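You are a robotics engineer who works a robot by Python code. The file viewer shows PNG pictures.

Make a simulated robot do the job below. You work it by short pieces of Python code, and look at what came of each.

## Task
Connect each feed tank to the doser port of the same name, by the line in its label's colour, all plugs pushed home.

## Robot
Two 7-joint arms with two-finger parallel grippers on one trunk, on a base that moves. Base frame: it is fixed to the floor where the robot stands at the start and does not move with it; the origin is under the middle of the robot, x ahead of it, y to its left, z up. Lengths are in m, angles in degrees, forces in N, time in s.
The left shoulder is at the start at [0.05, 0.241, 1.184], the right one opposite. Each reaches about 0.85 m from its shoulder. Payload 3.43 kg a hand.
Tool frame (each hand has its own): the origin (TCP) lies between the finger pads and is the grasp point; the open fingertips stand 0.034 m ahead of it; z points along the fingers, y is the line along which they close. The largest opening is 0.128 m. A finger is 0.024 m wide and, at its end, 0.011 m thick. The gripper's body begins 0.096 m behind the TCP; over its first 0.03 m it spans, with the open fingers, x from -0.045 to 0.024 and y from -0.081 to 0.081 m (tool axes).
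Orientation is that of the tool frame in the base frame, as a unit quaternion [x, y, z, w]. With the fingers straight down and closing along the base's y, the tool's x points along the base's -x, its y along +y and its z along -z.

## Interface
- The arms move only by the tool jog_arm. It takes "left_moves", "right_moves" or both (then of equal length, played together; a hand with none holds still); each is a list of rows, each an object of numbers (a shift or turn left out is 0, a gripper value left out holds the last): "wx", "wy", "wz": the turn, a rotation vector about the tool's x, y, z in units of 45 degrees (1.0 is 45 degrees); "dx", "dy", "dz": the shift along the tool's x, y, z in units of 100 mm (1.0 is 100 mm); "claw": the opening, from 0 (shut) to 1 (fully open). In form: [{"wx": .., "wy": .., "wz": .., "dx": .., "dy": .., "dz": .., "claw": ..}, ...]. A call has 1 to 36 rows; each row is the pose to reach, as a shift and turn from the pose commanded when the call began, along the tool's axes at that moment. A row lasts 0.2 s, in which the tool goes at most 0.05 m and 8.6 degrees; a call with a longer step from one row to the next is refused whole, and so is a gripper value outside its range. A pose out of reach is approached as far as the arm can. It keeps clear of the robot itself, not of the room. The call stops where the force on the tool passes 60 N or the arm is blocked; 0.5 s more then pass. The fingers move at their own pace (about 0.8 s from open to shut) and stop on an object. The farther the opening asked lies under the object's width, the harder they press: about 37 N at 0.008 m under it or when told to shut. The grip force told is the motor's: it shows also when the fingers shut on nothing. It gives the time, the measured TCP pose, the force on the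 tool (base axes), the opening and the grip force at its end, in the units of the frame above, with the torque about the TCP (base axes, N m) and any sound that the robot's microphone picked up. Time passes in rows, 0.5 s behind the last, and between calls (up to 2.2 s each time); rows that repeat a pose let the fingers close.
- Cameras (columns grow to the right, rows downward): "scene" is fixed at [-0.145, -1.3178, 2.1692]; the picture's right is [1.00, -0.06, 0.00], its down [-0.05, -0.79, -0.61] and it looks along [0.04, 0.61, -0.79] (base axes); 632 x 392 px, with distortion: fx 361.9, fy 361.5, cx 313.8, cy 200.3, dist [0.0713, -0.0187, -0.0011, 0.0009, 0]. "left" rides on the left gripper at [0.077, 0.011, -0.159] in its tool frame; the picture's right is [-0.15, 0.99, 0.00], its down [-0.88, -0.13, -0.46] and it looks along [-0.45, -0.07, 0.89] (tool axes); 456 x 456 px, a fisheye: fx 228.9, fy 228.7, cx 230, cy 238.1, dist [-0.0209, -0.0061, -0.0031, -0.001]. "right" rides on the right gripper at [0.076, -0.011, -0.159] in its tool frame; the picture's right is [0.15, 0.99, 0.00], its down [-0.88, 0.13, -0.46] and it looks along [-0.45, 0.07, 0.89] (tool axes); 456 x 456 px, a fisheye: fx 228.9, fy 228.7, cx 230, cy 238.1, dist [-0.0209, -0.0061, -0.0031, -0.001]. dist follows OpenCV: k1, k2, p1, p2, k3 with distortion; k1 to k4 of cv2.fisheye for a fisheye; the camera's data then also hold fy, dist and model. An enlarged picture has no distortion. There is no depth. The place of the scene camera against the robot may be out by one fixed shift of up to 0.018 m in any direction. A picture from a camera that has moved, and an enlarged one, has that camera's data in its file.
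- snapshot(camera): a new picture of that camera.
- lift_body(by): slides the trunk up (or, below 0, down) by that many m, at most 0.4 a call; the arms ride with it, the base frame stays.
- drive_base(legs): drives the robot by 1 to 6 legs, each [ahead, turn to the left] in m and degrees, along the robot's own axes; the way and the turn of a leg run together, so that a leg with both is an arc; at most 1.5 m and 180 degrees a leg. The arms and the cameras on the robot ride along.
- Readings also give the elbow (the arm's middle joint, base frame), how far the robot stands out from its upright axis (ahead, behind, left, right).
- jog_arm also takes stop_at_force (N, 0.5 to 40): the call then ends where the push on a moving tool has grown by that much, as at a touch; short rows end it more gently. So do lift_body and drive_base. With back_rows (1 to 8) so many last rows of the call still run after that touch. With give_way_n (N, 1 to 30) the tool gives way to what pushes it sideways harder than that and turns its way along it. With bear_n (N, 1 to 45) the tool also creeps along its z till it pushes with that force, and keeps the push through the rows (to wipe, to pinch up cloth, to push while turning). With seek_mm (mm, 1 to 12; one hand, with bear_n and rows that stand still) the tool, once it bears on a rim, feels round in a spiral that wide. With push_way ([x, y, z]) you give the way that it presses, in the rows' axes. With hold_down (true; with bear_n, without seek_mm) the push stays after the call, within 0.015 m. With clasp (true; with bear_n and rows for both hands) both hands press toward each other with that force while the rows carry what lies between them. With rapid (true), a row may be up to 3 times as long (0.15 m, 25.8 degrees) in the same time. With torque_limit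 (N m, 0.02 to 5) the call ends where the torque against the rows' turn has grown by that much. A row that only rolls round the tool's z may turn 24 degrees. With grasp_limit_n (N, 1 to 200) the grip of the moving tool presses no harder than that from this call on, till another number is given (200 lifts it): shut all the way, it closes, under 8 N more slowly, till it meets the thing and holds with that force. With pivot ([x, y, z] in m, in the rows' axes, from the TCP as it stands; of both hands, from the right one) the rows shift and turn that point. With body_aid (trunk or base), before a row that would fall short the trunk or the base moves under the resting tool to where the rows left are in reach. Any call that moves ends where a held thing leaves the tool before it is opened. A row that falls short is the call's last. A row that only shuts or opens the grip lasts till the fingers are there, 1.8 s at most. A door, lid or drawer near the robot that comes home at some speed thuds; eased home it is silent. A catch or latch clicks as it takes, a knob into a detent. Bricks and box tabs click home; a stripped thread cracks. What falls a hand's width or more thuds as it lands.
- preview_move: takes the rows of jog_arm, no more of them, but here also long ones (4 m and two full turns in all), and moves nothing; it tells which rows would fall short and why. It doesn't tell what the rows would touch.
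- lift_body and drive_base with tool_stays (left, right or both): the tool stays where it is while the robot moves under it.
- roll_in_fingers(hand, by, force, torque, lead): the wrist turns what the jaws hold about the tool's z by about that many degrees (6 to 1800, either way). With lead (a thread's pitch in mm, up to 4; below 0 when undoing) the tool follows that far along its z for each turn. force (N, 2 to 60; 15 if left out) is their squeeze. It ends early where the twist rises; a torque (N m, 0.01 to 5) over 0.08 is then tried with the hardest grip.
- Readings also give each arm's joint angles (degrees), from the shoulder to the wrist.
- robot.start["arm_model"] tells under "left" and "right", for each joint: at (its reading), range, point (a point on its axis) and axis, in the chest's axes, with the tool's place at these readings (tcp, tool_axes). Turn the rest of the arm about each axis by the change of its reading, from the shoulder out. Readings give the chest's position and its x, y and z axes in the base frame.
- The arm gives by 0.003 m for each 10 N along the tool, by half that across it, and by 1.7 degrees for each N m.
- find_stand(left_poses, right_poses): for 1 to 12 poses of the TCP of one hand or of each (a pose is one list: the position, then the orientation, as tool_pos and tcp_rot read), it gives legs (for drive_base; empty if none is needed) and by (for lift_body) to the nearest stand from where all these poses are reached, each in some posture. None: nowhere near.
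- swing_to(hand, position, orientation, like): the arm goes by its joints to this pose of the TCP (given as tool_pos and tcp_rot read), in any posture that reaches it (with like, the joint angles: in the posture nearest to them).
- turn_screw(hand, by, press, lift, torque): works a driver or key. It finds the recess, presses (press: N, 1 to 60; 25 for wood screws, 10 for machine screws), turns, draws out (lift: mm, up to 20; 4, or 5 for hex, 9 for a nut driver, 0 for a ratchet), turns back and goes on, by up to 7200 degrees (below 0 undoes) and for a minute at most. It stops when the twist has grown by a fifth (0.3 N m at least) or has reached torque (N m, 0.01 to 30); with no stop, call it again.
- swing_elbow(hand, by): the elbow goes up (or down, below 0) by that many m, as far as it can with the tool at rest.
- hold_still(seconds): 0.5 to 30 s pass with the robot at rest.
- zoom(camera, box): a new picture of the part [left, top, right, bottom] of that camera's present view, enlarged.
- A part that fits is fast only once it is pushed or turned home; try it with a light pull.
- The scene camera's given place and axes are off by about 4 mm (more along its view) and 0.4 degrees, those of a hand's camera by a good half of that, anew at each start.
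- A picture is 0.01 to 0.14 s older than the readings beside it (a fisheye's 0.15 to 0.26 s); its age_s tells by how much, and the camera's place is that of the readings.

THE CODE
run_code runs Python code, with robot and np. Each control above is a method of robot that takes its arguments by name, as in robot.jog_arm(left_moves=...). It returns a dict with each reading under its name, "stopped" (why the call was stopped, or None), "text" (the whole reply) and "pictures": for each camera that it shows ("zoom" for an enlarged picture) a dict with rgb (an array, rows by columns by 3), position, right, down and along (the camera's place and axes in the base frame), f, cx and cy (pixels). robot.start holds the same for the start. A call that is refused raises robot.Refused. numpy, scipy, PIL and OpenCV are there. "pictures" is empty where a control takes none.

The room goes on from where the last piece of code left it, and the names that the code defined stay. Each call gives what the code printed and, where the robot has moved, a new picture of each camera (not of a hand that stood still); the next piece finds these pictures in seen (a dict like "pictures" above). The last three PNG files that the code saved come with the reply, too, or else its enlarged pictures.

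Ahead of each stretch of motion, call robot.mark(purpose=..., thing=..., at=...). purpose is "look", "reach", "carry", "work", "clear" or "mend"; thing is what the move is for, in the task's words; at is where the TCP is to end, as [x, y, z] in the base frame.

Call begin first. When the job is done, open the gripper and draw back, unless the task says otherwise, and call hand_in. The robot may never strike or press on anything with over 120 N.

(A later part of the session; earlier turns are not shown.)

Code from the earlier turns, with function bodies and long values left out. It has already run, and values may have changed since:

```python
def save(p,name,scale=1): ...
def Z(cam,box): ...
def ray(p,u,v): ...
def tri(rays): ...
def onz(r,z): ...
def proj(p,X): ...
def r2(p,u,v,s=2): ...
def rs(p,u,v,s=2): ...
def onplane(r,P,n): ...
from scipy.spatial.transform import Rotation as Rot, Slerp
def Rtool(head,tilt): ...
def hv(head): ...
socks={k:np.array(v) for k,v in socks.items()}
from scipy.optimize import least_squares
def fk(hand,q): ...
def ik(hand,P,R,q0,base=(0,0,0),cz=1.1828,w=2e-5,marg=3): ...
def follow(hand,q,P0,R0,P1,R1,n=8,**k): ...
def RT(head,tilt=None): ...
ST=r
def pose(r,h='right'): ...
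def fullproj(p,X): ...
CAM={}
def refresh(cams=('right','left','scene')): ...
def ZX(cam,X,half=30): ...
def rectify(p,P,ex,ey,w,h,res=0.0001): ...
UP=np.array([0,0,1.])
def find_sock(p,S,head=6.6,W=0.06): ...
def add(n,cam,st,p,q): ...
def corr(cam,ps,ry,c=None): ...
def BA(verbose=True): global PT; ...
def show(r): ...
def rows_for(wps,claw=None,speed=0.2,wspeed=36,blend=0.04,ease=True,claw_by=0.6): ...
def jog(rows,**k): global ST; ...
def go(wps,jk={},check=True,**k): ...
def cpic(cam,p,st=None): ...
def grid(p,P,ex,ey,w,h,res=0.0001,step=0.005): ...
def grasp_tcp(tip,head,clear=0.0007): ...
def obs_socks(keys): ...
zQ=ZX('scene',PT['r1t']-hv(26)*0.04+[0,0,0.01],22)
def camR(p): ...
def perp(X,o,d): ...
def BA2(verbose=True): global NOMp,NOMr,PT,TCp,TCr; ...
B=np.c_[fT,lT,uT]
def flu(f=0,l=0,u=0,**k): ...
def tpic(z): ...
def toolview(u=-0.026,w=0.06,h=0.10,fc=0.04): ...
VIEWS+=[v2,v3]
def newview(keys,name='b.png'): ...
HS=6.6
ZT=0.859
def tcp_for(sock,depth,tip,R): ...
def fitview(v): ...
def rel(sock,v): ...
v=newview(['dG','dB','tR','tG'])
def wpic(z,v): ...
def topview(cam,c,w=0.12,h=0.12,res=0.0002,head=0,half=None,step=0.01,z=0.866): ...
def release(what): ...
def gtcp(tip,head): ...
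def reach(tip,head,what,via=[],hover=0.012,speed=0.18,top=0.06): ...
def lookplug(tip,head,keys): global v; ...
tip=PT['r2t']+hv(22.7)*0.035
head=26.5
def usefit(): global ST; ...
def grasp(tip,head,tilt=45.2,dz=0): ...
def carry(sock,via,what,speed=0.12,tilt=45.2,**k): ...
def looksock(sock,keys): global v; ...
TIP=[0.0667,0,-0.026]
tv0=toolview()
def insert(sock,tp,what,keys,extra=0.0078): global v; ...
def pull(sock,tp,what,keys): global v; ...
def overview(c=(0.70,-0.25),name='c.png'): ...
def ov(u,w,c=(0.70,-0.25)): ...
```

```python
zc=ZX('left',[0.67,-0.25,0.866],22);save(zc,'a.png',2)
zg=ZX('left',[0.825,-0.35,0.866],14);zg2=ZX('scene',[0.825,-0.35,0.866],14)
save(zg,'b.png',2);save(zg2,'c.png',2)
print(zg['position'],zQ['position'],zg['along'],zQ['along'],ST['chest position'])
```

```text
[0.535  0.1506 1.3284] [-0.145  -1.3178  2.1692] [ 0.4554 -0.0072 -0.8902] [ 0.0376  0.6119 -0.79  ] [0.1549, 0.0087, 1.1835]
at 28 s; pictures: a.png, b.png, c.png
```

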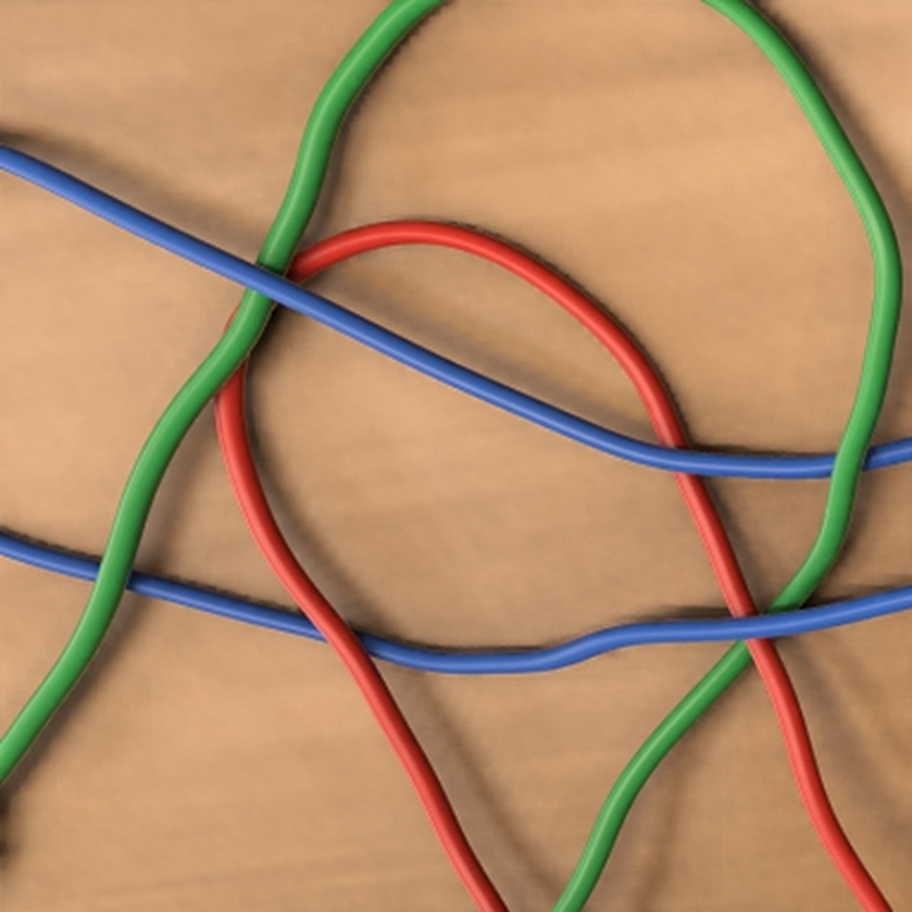

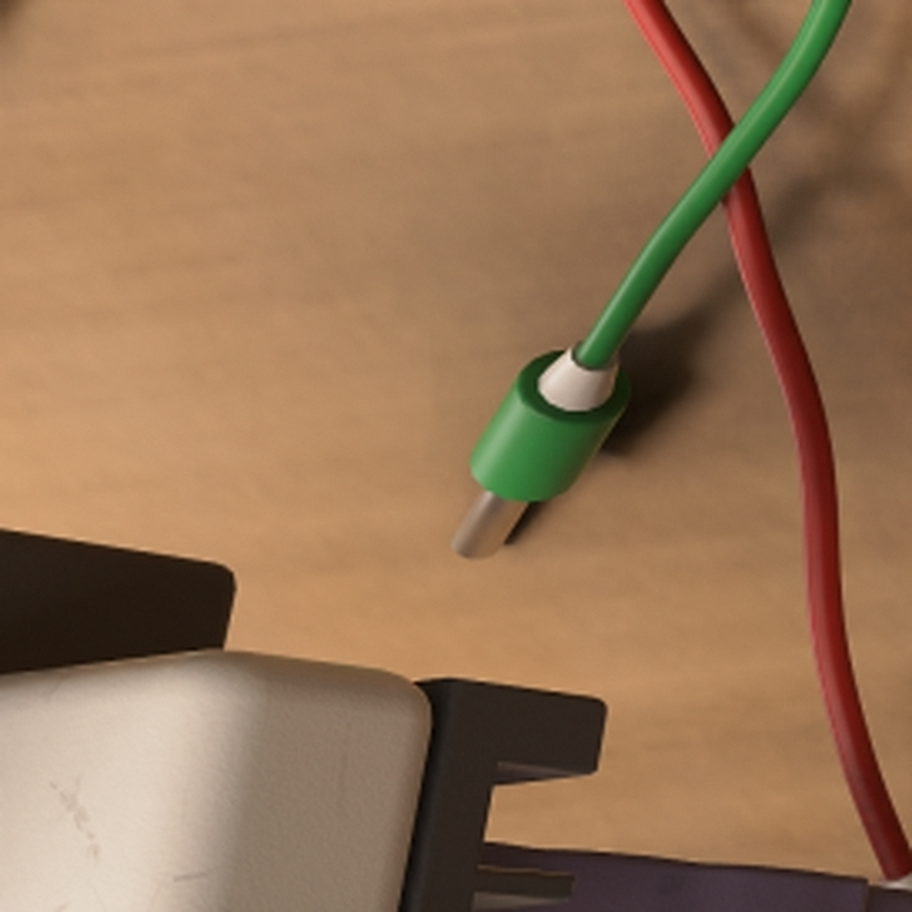

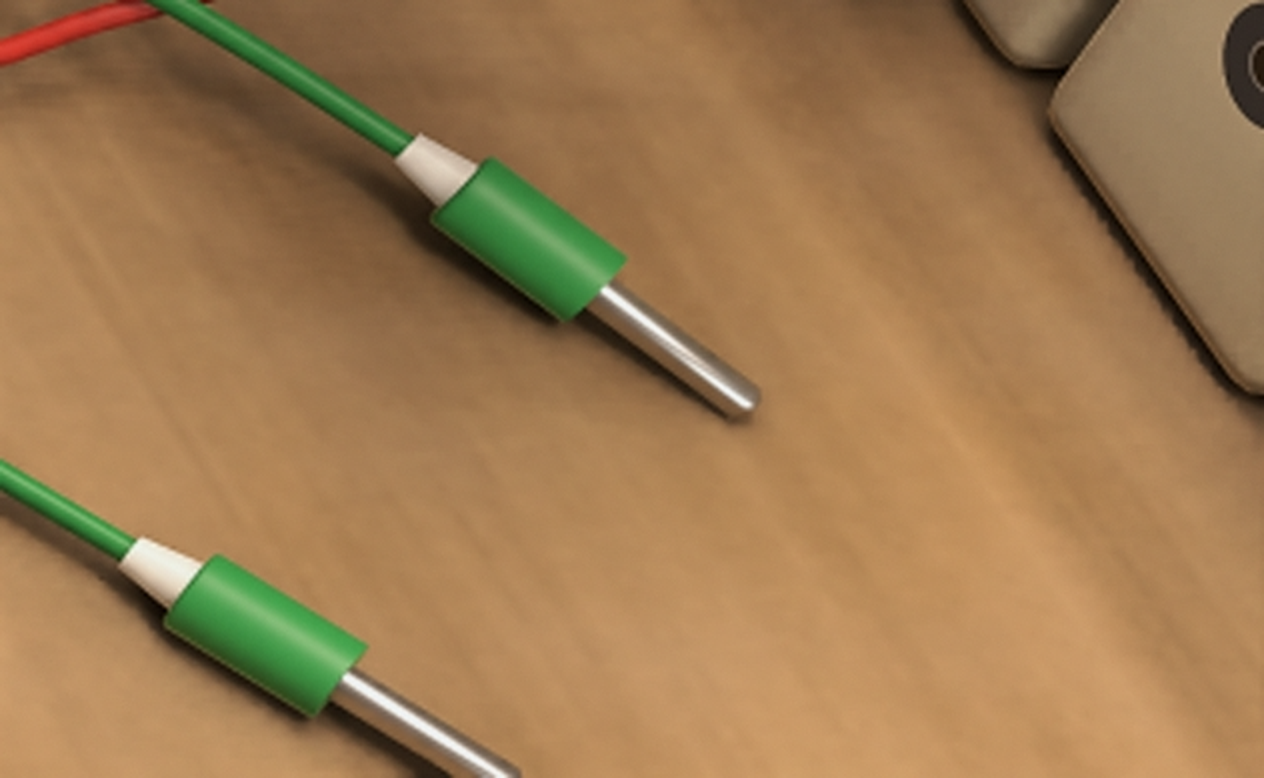

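```python
def fixleft(keys):
    # turn the left camera's pose so that it agrees with the sockets it sees
    global LFIX
    refresh(('left',));A=[];Bv=[];vs=[]
    for k in keys:
        p=cpic0('left',ZX('left',socks[k],14));a,X,rad,im=find_sock(p,socks[k],HS,0.05);vs.append(im);print('left',k,X-socks[k],round(rad,4))
        if abs(rad-0.0105)<0.0005 and np.linalg.norm(X-socks[k])<0.012:
            d=socks[k]-a[0];A.append(d/np.linalg.norm(d));Bv.append(a[1])
    s=least_squares(lambda w:np.r_[(Rot.from_rotvec(w).apply(Bv)-A).ravel()/0.0005,w/0.004],np.zeros(3),x_scale=0.001);LFIX=s.x;print('LFIX',LFIX)
    return np.hstack(vs)
if 'cpic0' not in globals(): cpic0=cpic
def cpic(cam,p,st=None):
    q=cpic0(cam,p,st)
    if cam=='left':
        for a in ('right','down','along'): q[a]=Rot.from_rotvec(LFIX).apply(q[a])
    return q
save(fixleft(['dG']),'b.png')
a=cpic('left',zg);b=cpic('scene',zg2)
T,e=tri([r2(a,472,548),r2(b,752,411)]);Bo,e2=tri([r2(a,596,357),r2(b,407,146)]);print(T,e,Bo,e2)
def dirinfo(T,Bo):
    d=T-Bo;print('len',np.linalg.norm(d),'head',np.degrees(np.arctan2(d[1],d[0])),'pitch down',np.degrees(np.arcsin(-d[2]/np.linalg.norm(d))))
dirinfo(T,Bo)
print('cross',tri([r2(a,730,160),r2(b,180,3)]))
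print('tip on table',onz(r2(b,752,411),0.8615))
```

```text
left dG [-0.0004  0.0032  0.0017] 0.0105
LFIX [-0.003   0.0013 -0.0031]
[ 0.8441 -0.374   0.861 ] [0.0005, 0.0005] [ 0.8011 -0.3254  0.8728] [0.0006, 0.0006]
len 0.06592657817544716 head -48.560835202171845 pitch down 10.368218189180448
cross (array([ 0.7718, -0.2934,  0.8718]), [0.0044, 0.0044])
tip on table [ 0.8443 -0.3742  0.8615]
at 28 s; pictures: b.png
```

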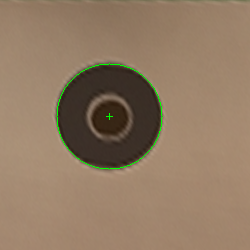

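```python
def gpose(tip,head,pitch,u=-0.026):
    R=RT(head,45.2-pitch);return np.array(tip)-R.apply(B@np.array([0.0667,0,u])),R
def lowcorner(P,R): return min((P+R.apply([x,y,0.034]))[2] for x in (-0.012,0.012) for y in (-0.02,0.02))-ZT
tip=np.array([0.8443,-0.3742,0.8618]);head=-48.6;pitch=9.5
Pg,Rg=gpose(tip,head,pitch,-0.0245);print(Pg,lowcorner(Pg,Rg))
release('red plug in the IRON tank')
P,R=pose(ST);robot.mark(purpose='reach',thing='green line, plug for the POTASH doser port',at=Pg.tolist())
go([(P-hv(HS)*0.03+UP*0.045,None),(Pg+UP*0.06,Rg),(Pg+UP*0.014,None)],speed=0.18,blend=0.025)
def lookplug3(tip,head,pitch,keys):
    global v
    v=newview(keys);fitview(v);refresh(('left','scene'))
    ax=hv(head)*np.cos(np.radians(pitch))-UP*np.sin(np.radians(pitch));c=np.array(tip)-ax*0.03;ims=[]
    for k in ('right','scene','left'):
        zz=ZX(k,c,0.08*CAM[k]['f']/np.linalg.norm(c-CAM[k]['position']));p=wpic(zz,v) if k=='right' else cpic(k,zz)
        ims.append(grid(p,c,-hv(head+90),-ax,0.06,0.10))
        n=np.cross(ax,hv(head+90));d=c-p['position'];print(k,'1mm up shows as (right,up) mm',np.array([d@-hv(head+90),d@ax])/-(d@n))
    save(np.hstack(ims),'a.png')
fixleft(['dG'])
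lookplug3(tip,head,pitch,['dB','tG','tB'])
```

```text
[ 0.8034 -0.3278  0.8968] 0.003143605468966193
t 29.4 stop: None P [ 0.875  -0.2816  0.9359] head 6.6 tilt 45.0 roll 0.1 F [0.4, -0.2, 0.7] M [-0.04, 0.03, 0.01] w 0.0339 0.0 q [54.0, 50.0, -49.0, 81.9, -133.1, 56.5, 27.1] el [0.4396, -0.4289, 1.0716]
    right joints allow a turn about the tool's z of: [180.0, -210.0]
preview: every row is in reach
t 32.5 stop: None P [ 0.8005 -0.326   0.9112] head -48.6 tilt 35.6 roll 0.0 F [0.4, 0.8, 0.4] M [0.0, 0.0, 0.01] w 0.0339 0.1 q [62.4, 44.5, -62.2, 82.9, -146.0, 93.0, 86.0] el [0.4664, -0.4006, 1.0836]
    right joints allow a turn about the tool's z of: [100.0, -270.0]
left dG [-0.      0.0001 -0.0018] 0.0106
LFIX [-0.0012 -0.0018 -0.0001]
view fit [ 0.0009  0.0004 -0.0007 -0.0008 -0.0014  0.0022] max res 0.44 ['dB', 'tG', 'tB']
right 1mm up shows as (right,up) mm [0.0584 0.4985]
scene 1mm up shows as (right,up) mm [-1.0589  0.0997]
left 1mm up shows as (right,up) mm [0.3094 1.7712]
at 32 s; pictures: scene, right, b.png, a.png
```

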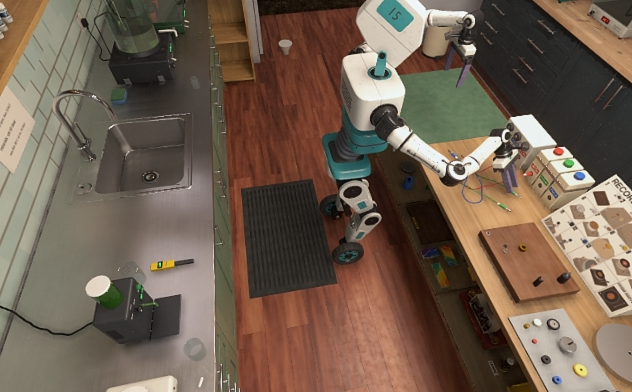

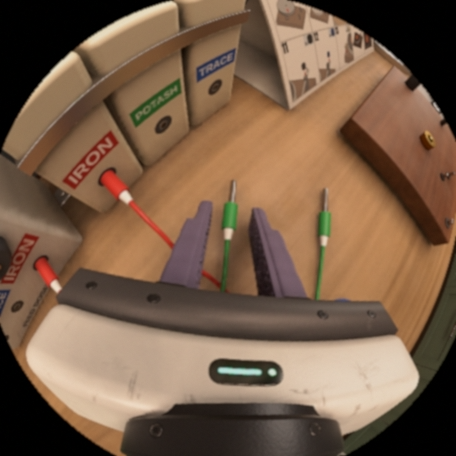

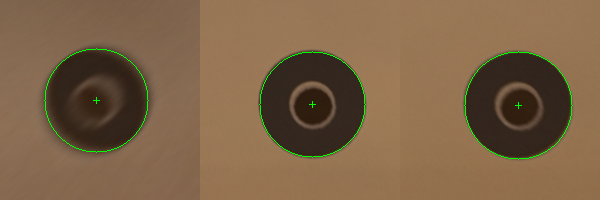

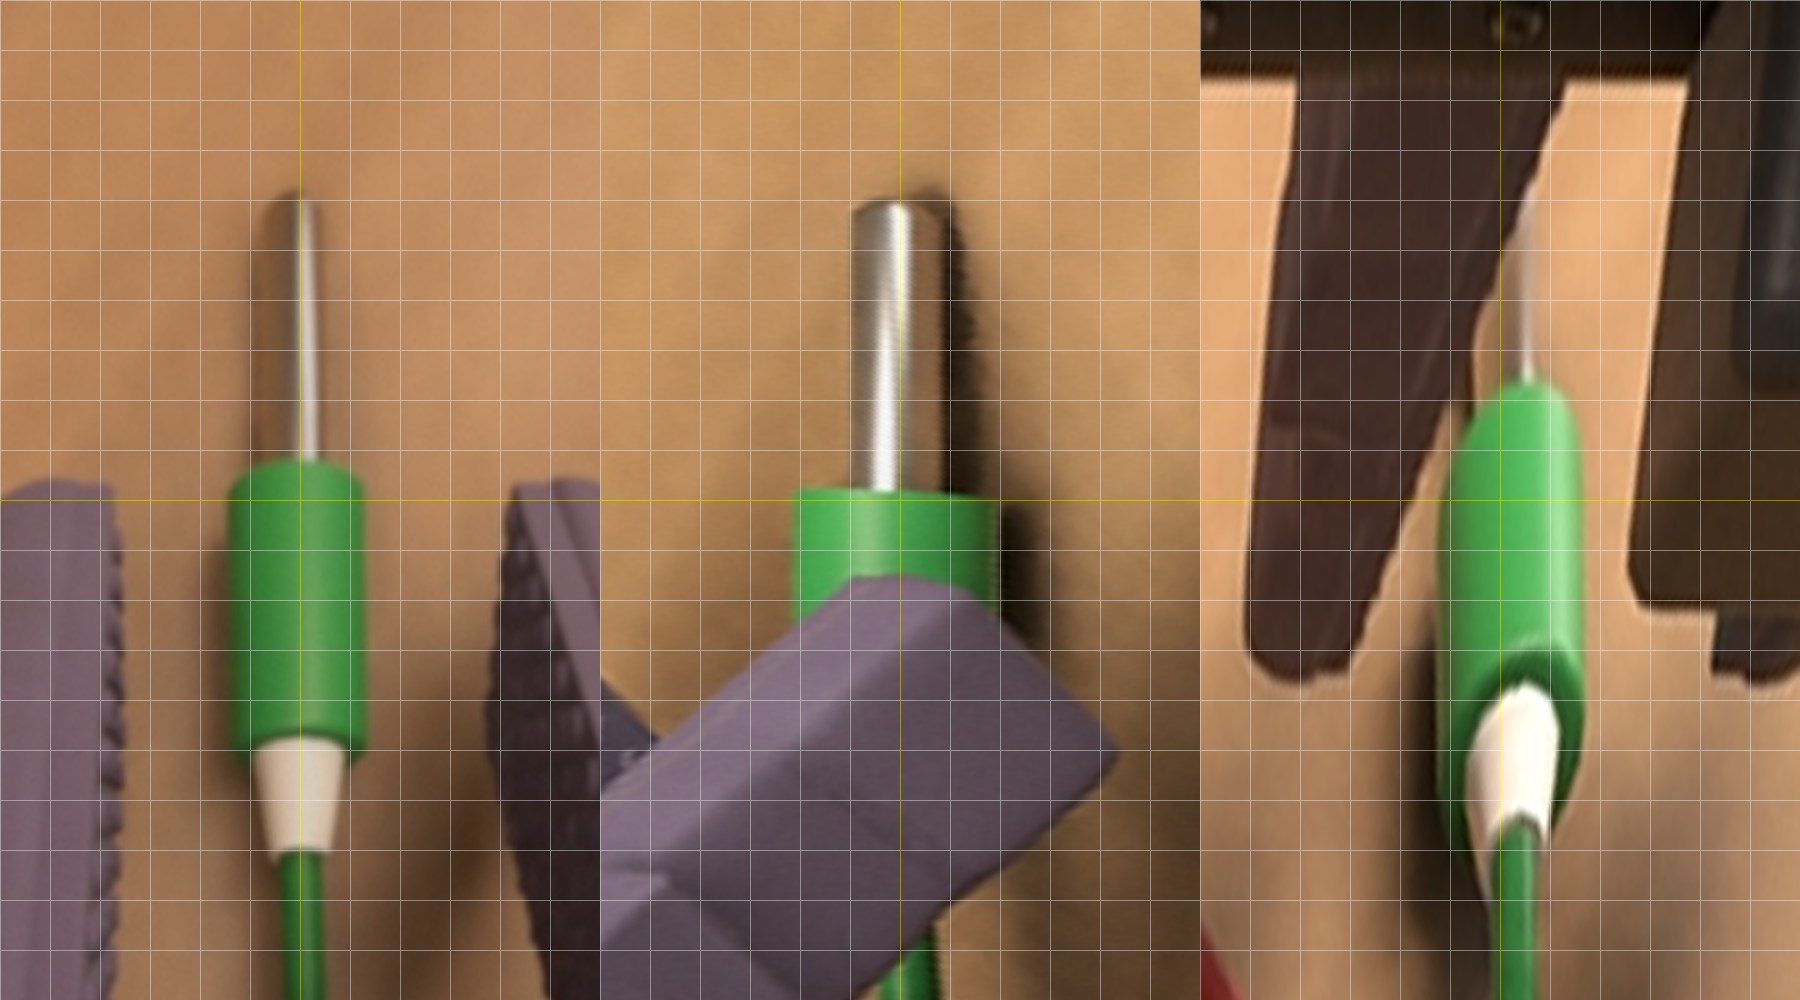

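```python
def grasp3(tip,head,pitch,u):
    global tv0,TIP,v
    Pg,Rg=gpose(tip,head,pitch,u);print('corner clearance',lowcorner(Pg,Rg))
    usefit();rows=rows_for([(Pg,Rg)],speed=0.04,claw=0.028,claw_by=1);rows+=[dict(rows[-1],claw=0.0)]
    jog(rows);TIP=[0.0667,0,u];tv0=toolview(u)
    return 0.009<ST['right_grip_width']<0.015
def looksock(sock,keys):
    global v
    v=newview(keys);fitview(v);s=rel(sock,v);refresh(('scene',))
    c=socks[sock]-hv(HS)*0.03;p=cpic('scene',ZX('scene',c,18));d=c-p['position']
    print('scene: 1mm up shows as (right,up) mm',np.array([d@-hv(HS+90),d@hv(HS)])/-d[2])
    save(np.hstack([tv0,toolview(TIP[2]),grid(p,c,-hv(HS+90),-hv(HS),0.06,0.10)]),'a.png');return s
tip=tip+hv(head)*0.0007+hv(head+90)*0.0008-UP*0.0004;head=-47.9;pitch=10.2
if grasp3(tip,head,pitch,-0.0245):
    v=newview(['dB','tG','tB']);P,R=fitview(v);print('tip in tool',R.inv().apply(tip-P)@B)
    P,R=pose(ST)
    carry('dG',[(P+UP*0.04,RT(-43,39)),(np.array([0.81,-0.255,0.962]),RT(-22,43)),(np.array([0.80,-0.15,0.962]),RT(0,45)),(np.array([0.79,-0.06,0.945]),RT(HS,45.2))],'green line plug to the POTASH doser port',speed=0.13)
    s,a=looksock('dG',['dG','dB','tG','tB'])
    overview()
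```

```text
corner clearance 0.0033760366571451428
t 34.1 stop: None P [ 0.8048 -0.33    0.8972] head -48.3 tilt 35.0 roll 0.0 F [-0.6, 0.0, -0.7] M [0.0, 0.01, 0.02] w 0.0122 37.2 q [61.6, 44.2, -62.3, 80.7, -145.7, 90.6, 85.0] el [0.4702, -0.4007, 1.0829]
    right joints allow a turn about the tool's z of: [100.0, -270.0]
view fit [ 0.      0.0005  0.0007  0.0005 -0.0006  0.0035] max res 0.43 ['dB', 'tG', 'tB']
tip in tool [ 0.0658  0.0003 -0.0254]
preview: every row is in reach
t 37.6 stop: None P [ 0.8117 -0.0476  0.9337] head 7.1 tilt 45.0 roll -0.0 F [0.4, 0.1, 0.0] M [0.02, -0.03, 0.03] w 0.0122 36.7 q [64.5, 30.1, -70.2, 93.2, -150.3, 73.2, 61.3] el [0.5014, -0.3303, 1.07]
    right joints allow a turn about the tool's z of: [130.0, -280.0]
tB rejected 0.010685575528838987 [ 0.0008 -0.007   0.0007]
view fit [-0.0017  0.0007 -0.0009  0.0009 -0.0001  0.0035] max res 1.24 ['dG', 'dB', 'tG']
socket in tool f,l,u [ 0.0744 -0.0027 -0.024 ] axis [ 0.9999 -0.0121 -0.0004] P [ 0.81   -0.0469  0.9328]
scene: 1mm up shows as (right,up) mm [-0.9205  0.9086]
at 38 s; pictures: scene, right, b.png, a.png, c.png
```

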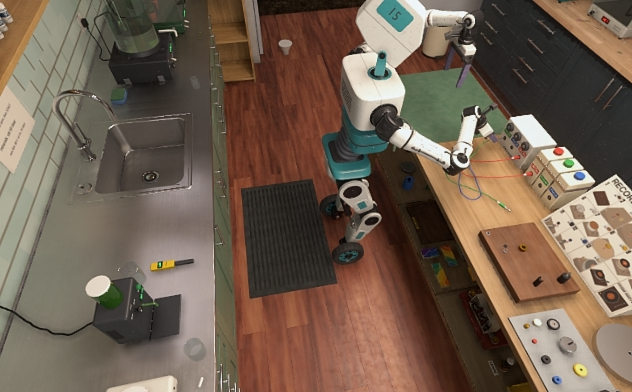

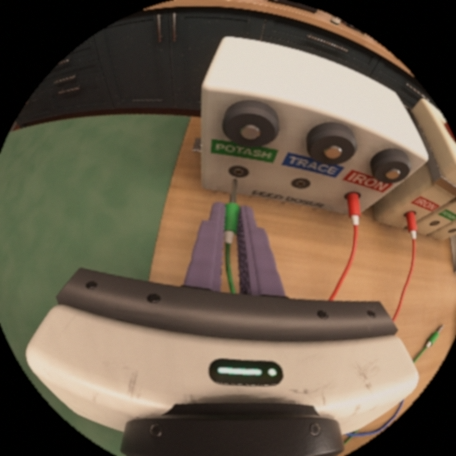

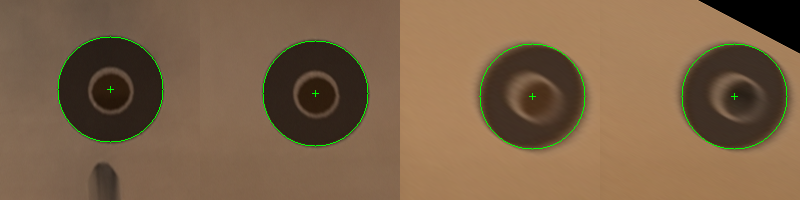

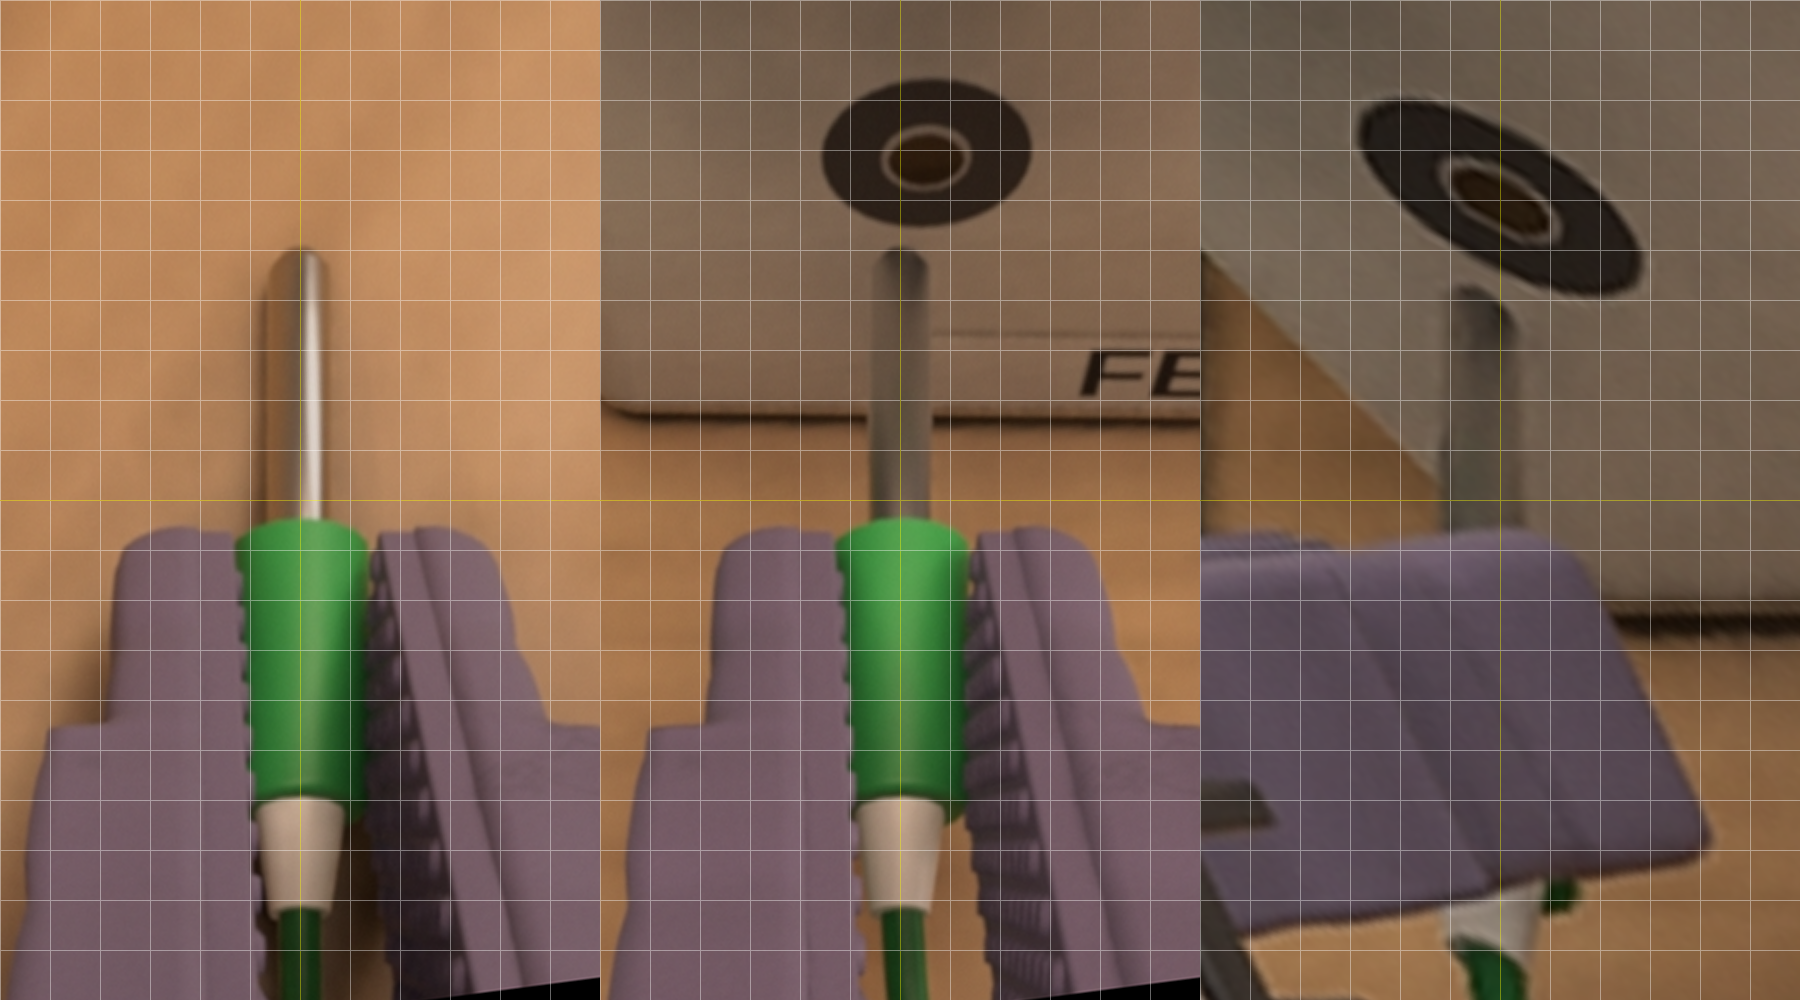

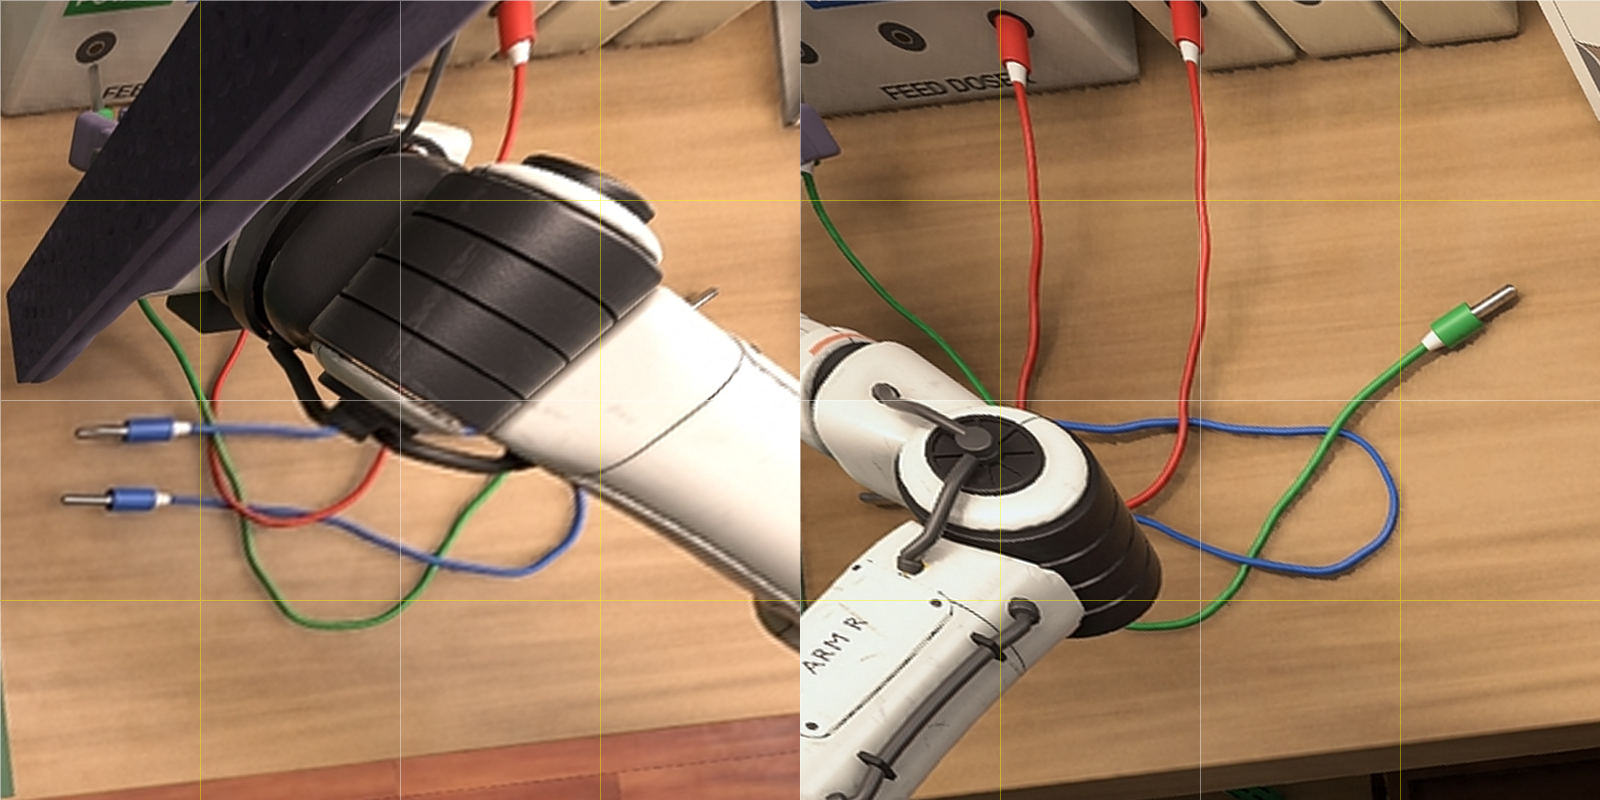

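```python
insert('dG',[0.0653,0.0,-0.0248],'green plug in the POTASH doser port',['dB','tG','tB'],extra=0.0074)
overview()
zc=ZX('left',[0.66,-0.13,0.866],32);save(zc,'b.png',2)
```

```text
socket in tool f,l,u [ 0.0744 -0.0027 -0.024 ] axis [ 0.9999 -0.0121 -0.0004] P [ 0.81   -0.0469  0.9328]
t 40.7 stop: None P [ 0.8506 -0.0448  0.935 ] head 7.0 tilt 44.3 roll -0.1 F [-17.9, -2.3, 1.9] M [0.01, 0.37, 0.0] w 0.0122 37.5 q [66.9, 25.7, -69.4, 81.1, -147.4, 68.6, 55.6] el [0.51, -0.3074, 1.0791]
    right joints allow a turn about the tool's z of: [130.0, -270.0]
    heard: snap
view fit [-0.0007  0.0003 -0.0006  0.0023  0.0001  0.0014] max res 0.58 ['dB', 'tG', 'tB']
socket in tool f,l,u [ 0.0349  0.     -0.0251] axis [ 0.9999 -0.0082  0.0122] P [ 0.8499 -0.0445  0.9344]
DEPTH 0.030445106941067758
t 41.6 stop: None P [ 0.8502 -0.0449  0.9347] head 7.1 tilt 45.3 roll -0.3 F [2.0, 2.8, -2.6] M [0.02, 0.08, 0.06] w 0.0122 36.8 q [66.4, 26.4, -69.4, 82.7, -148.6, 68.5, 56.6] el [0.5113, -0.3105, 1.0751]
    right joints allow a turn about the tool's z of: [130.0, -270.0]
tG rejected 0.010742108243504113 [ 0.0012 -0.0106 -0.0038]
tB rejected 0.007487523578914271 [ 0.0006 -0.005   0.0038]
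view fit [-0.0008  0.0004 -0.0007  0.0008 -0.0002 -0.0006] max res 0.27 ['dB']
socket in tool f,l,u [ 0.0349 -0.     -0.0254] axis [ 1.     -0.0077 -0.0052] P [ 0.8494 -0.0445  0.934 ]
DEPTH after pull 0.03044141111019715
at 42 s; pictures: scene, right, a.png, c.png, b.png
```

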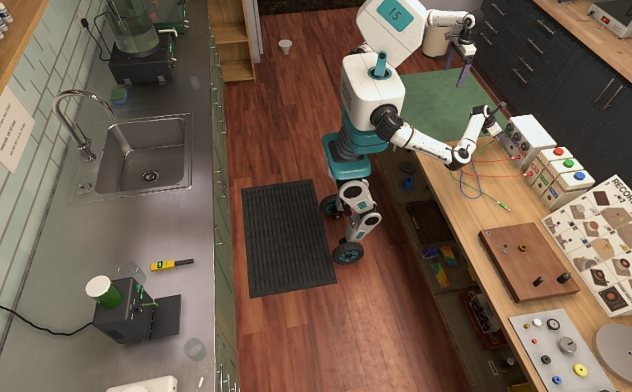

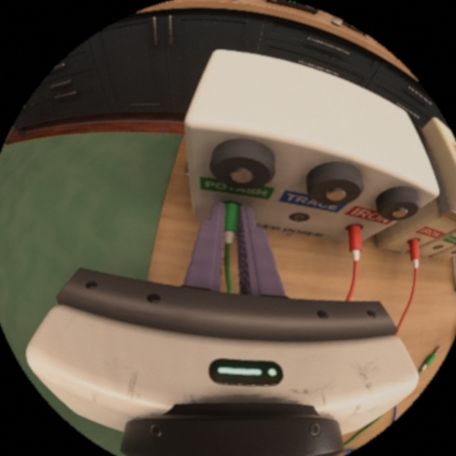

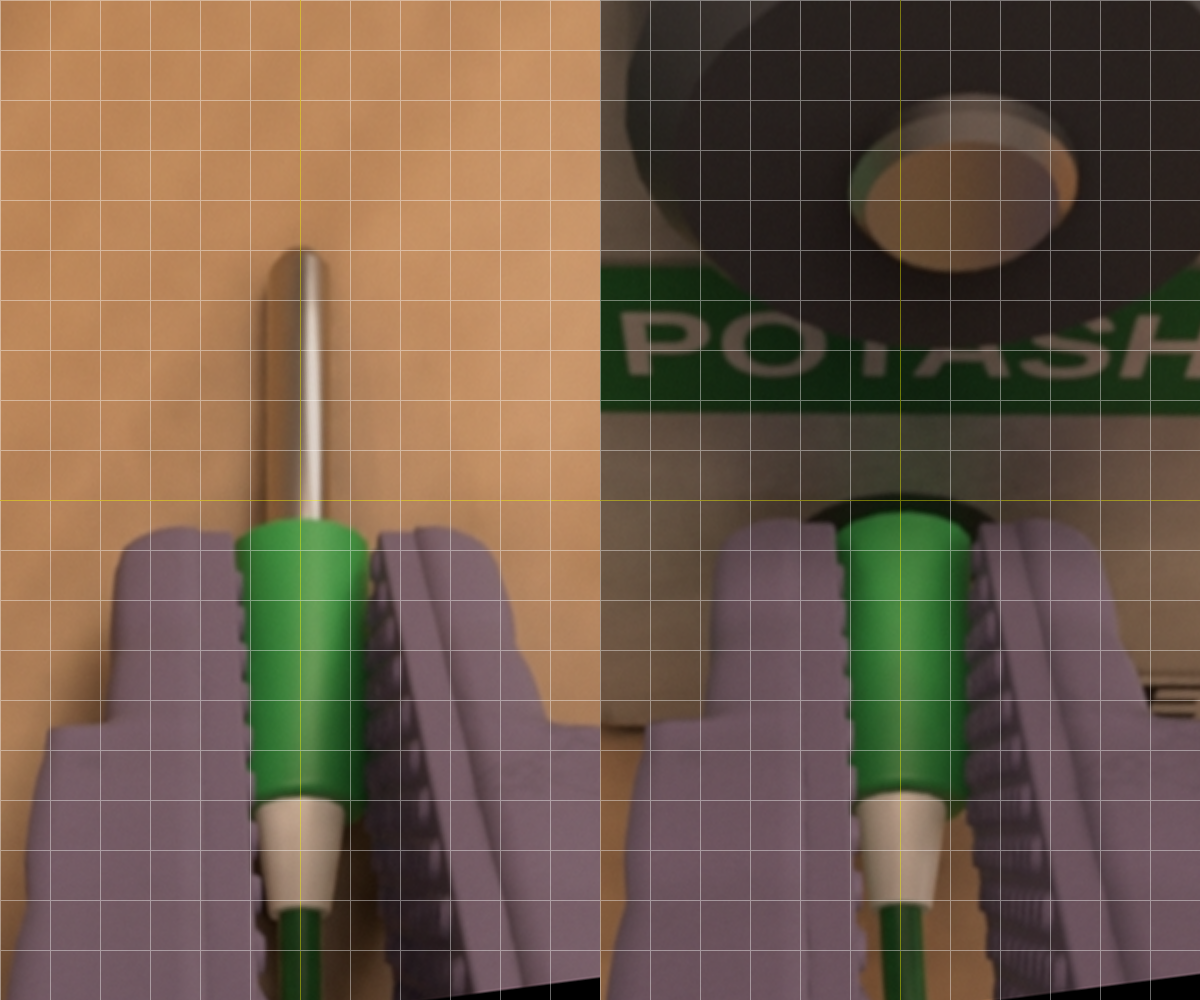

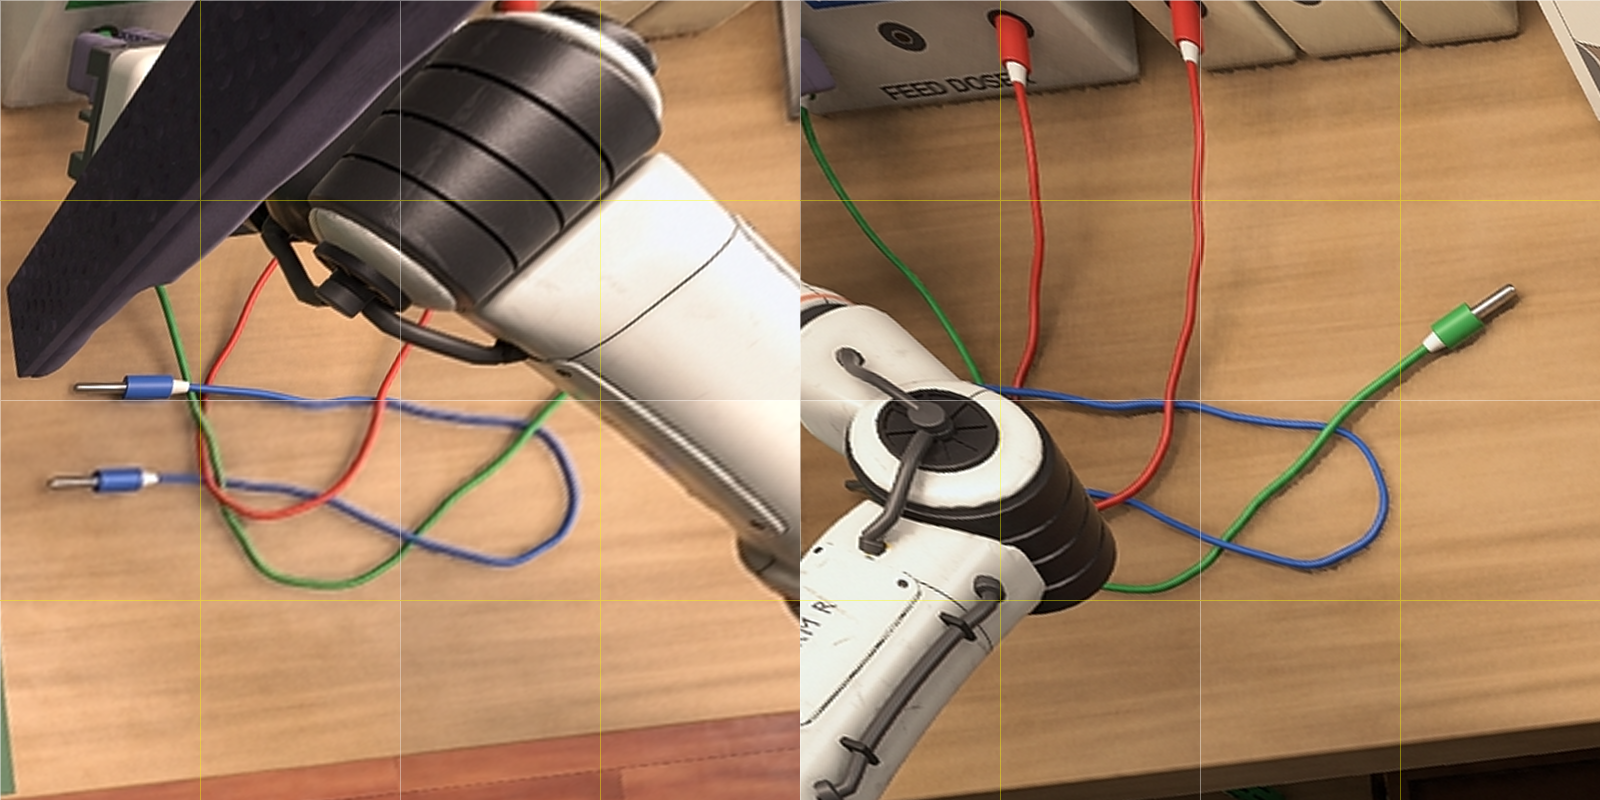

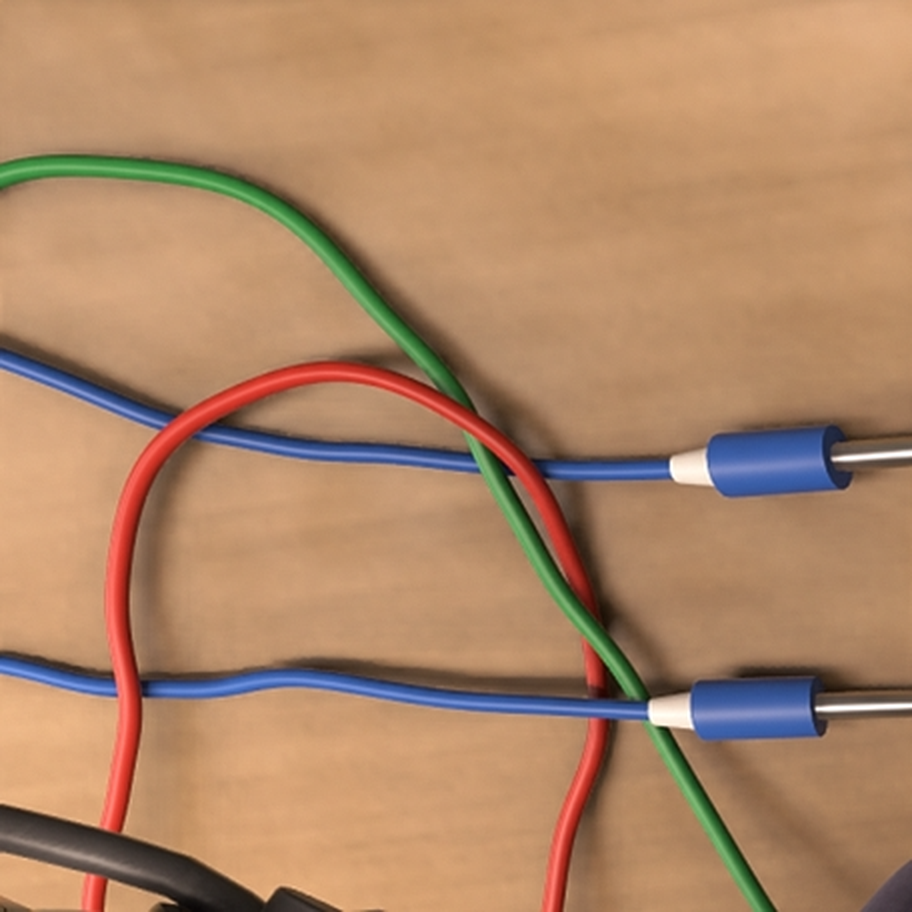

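```python
def fixleft_pt(X,pic,px):
    global LFIX
    o,d=r2(cpic0('left',pic),*px);a=(X-o)/np.linalg.norm(X-o);LFIX=np.cross(d,a);print('LFIX',LFIX)
tip=np.array([0.7095,-0.0515,0.8617]);head=88.5;pitch=9
Pg,Rg=gpose(tip,head,pitch,-0.026);print(Pg,lowcorner(Pg,Rg))
release('green plug in the POTASH doser port')
P,R=pose(ST);robot.mark(purpose='reach',thing='blue line, plug for the TRACE tank',at=Pg.tolist())
go([(P-hv(HS)*0.035+UP*0.045,RT(12,44)),(Pg+UP*0.06,Rg),(Pg+UP*0.02,None)],speed=0.18,blend=0.025,wspeed=40)
LFIX=np.array([-0.002,0,-0.0015])
lookplug3(tip,head,pitch,['dB'])
```

```text
[ 0.7079 -0.1134  0.8976] 0.004074174573427403
t 42.6 stop: None P [ 0.8497 -0.0473  0.9357] head 6.9 tilt 45.1 roll -0.1 F [0.4, 0.5, -0.4] M [0.0, 0.02, -0.04] w 0.0341 0.1 q [66.4, 26.5, -69.3, 82.7, -148.5, 68.5, 56.4] el [0.5121, -0.3106, 1.0774]
    right joints allow a turn about the tool's z of: [130.0, -270.0]
preview: every row is in reach
t 45.9 stop: None P [ 0.7086 -0.1132  0.9169] head 88.7 tilt 36.3 roll 0.3 F [-0.2, 1.0, 0.7] M [-0.01, 0.0, 0.04] w 0.0341 0.1 q [62.9, 49.1, -63.1, 84.4, -78.9, 71.3, -55.1] el [0.4577, -0.4209, 1.0927]
    right joints allow a turn about the tool's z of: [230.0, -110.0]
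view fit [ 0.0005  0.0001  0.0009  0.0013 -0.003   0.0008] max res 0.47 ['dB']
right 1mm up shows as (right,up) mm [0.0568 0.4696]
scene 1mm up shows as (right,up) mm [0.7581 1.3383]
left 1mm up shows as (right,up) mm [ 0.3725 -0.3063]
at 46 s; pictures: scene, right, b.png, a.png
```

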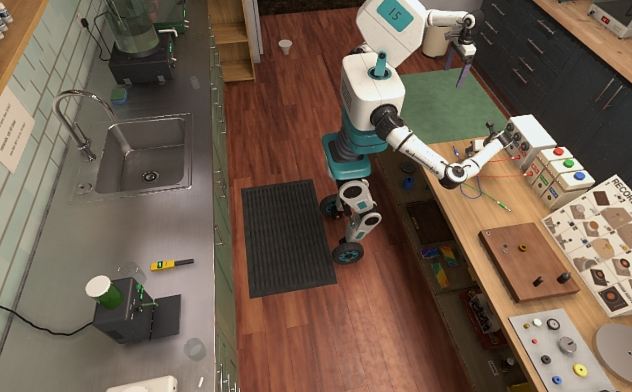

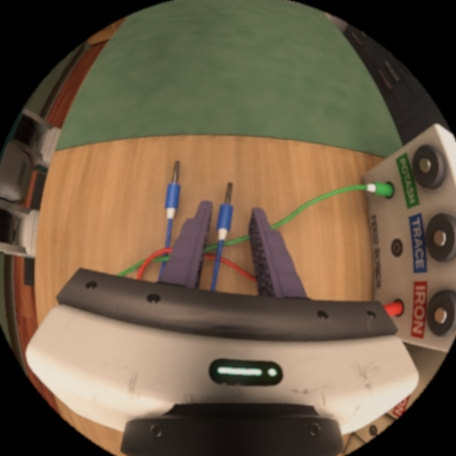

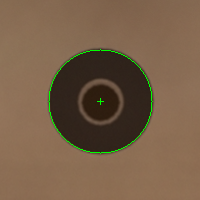

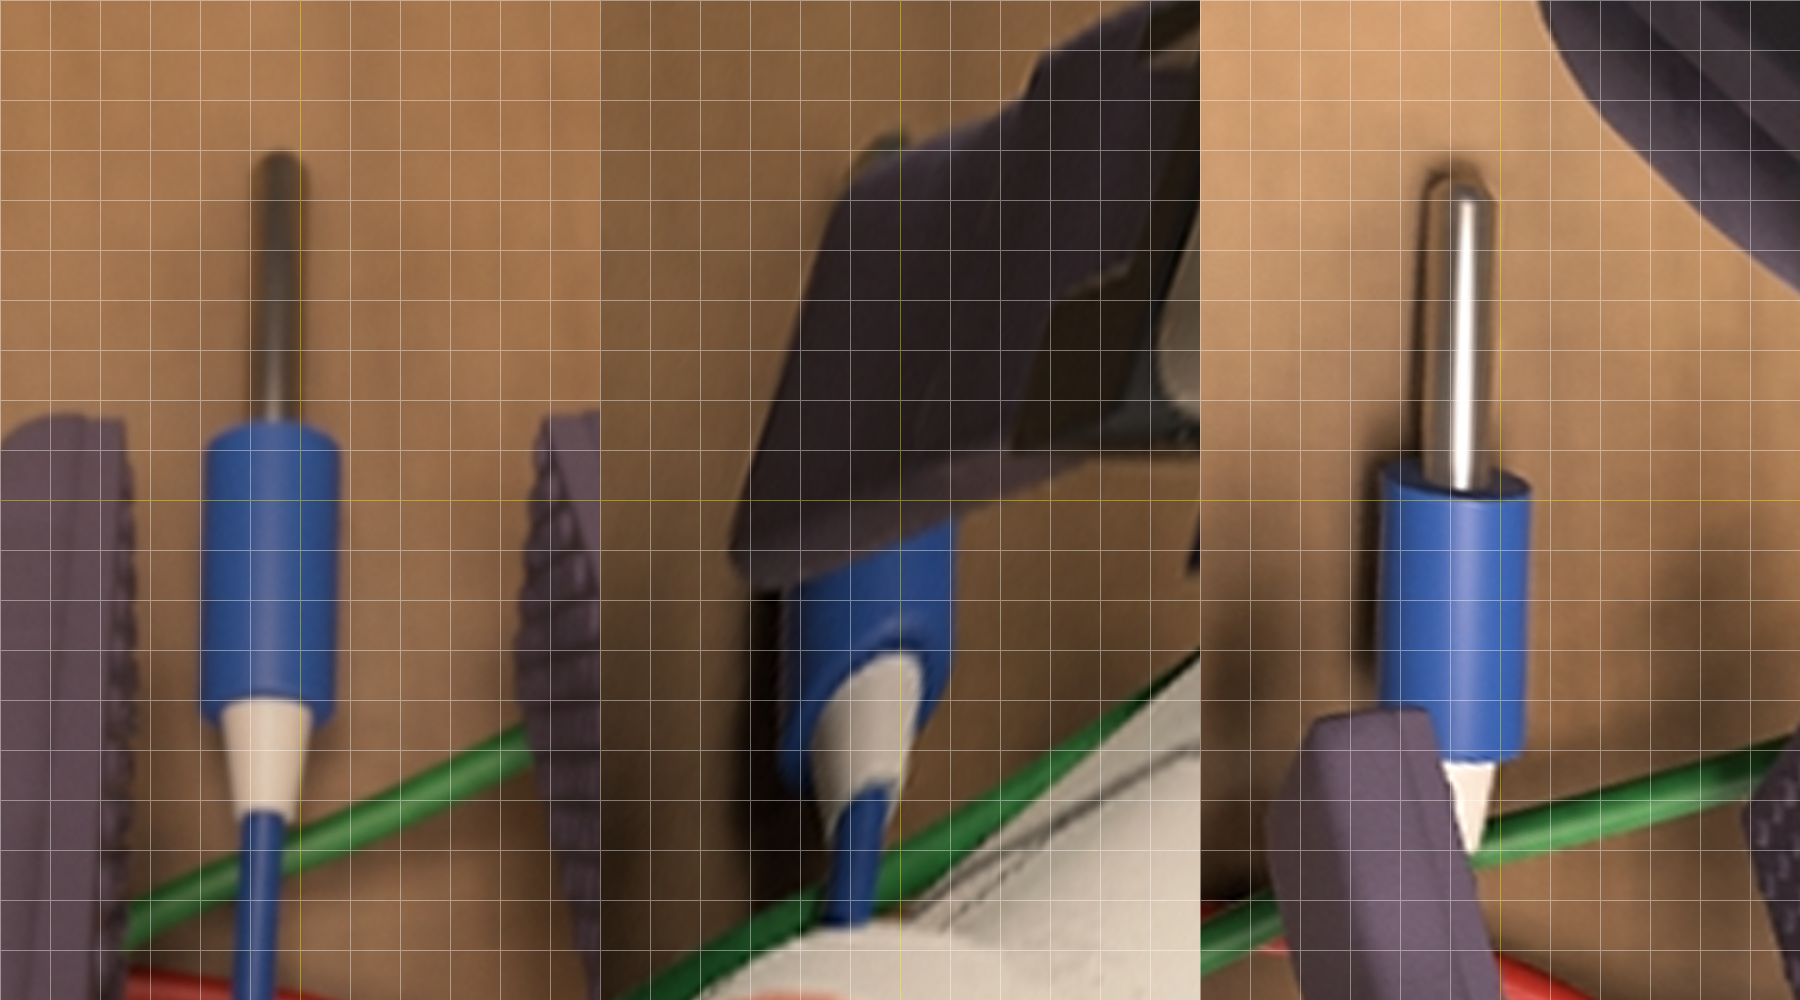

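```python
tip=tip+hv(head)*0.0045+hv(head+90)*0.002-UP*0.0003;head=87.1;pitch=9.2
if grasp3(tip,head,pitch,-0.0255):
    v=newview(['dB']);P,R=fitview(v);print('tip in tool',R.inv().apply(tip-P)@B)
    P,R=pose(ST);Pp=tcp_for('tB',-0.006,TIP,RT(HS))
    robot.mark(purpose='carry',thing='blue line plug to the TRACE tank',at=Pp.tolist())
    go([(P+[0.005,-0.005,0.045],RT(80,40)),(np.array([0.77,-0.155,0.968]),RT(45,45)),(np.array([0.805,-0.235,0.968]),RT(12,45)),(np.array([0.815,-0.325,0.958]),RT(0,45))],speed=0.13)
    save(np.hstack([tv0,toolview(TIP[2])]),'a.png')
    overview()
```

```text
corner clearance 0.0034602306671015493
t 47.7 stop: None P [ 0.705  -0.1085  0.8955] head 87.1 tilt 35.9 roll -0.3 F [-1.0, 0.1, 0.0] M [-0.01, -0.02, 0.01] w 0.0127 37.7 q [60.8, 49.0, -64.0, 85.4, -80.6, 68.4, -53.2] el [0.4503, -0.4213, 1.0822]
    right joints allow a turn about the tool's z of: [230.0, -120.0]
view fit [-0.0017 -0.0005 -0.0003  0.0003  0.0017  0.0009] max res 0.38 ['dB']
tip in tool [ 0.0667 -0.0014 -0.0236]
preview: every row is in reach
t 51.6 stop: None P [ 0.8137 -0.3241  0.9596] head -0.3 tilt 44.8 roll 0.1 F [-0.7, 0.0, -0.4] M [-0.01, 0.0, -0.02] w 0.0126 37.3 q [58.6, 66.0, -60.4, 98.3, -131.9, 57.5, 44.7] el [0.392, -0.4841, 1.1185]
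    right joints allow a turn about the tool's z of: [170.0, -230.0]
at 52 s; pictures: scene, right, b.png, a.png, c.png
```

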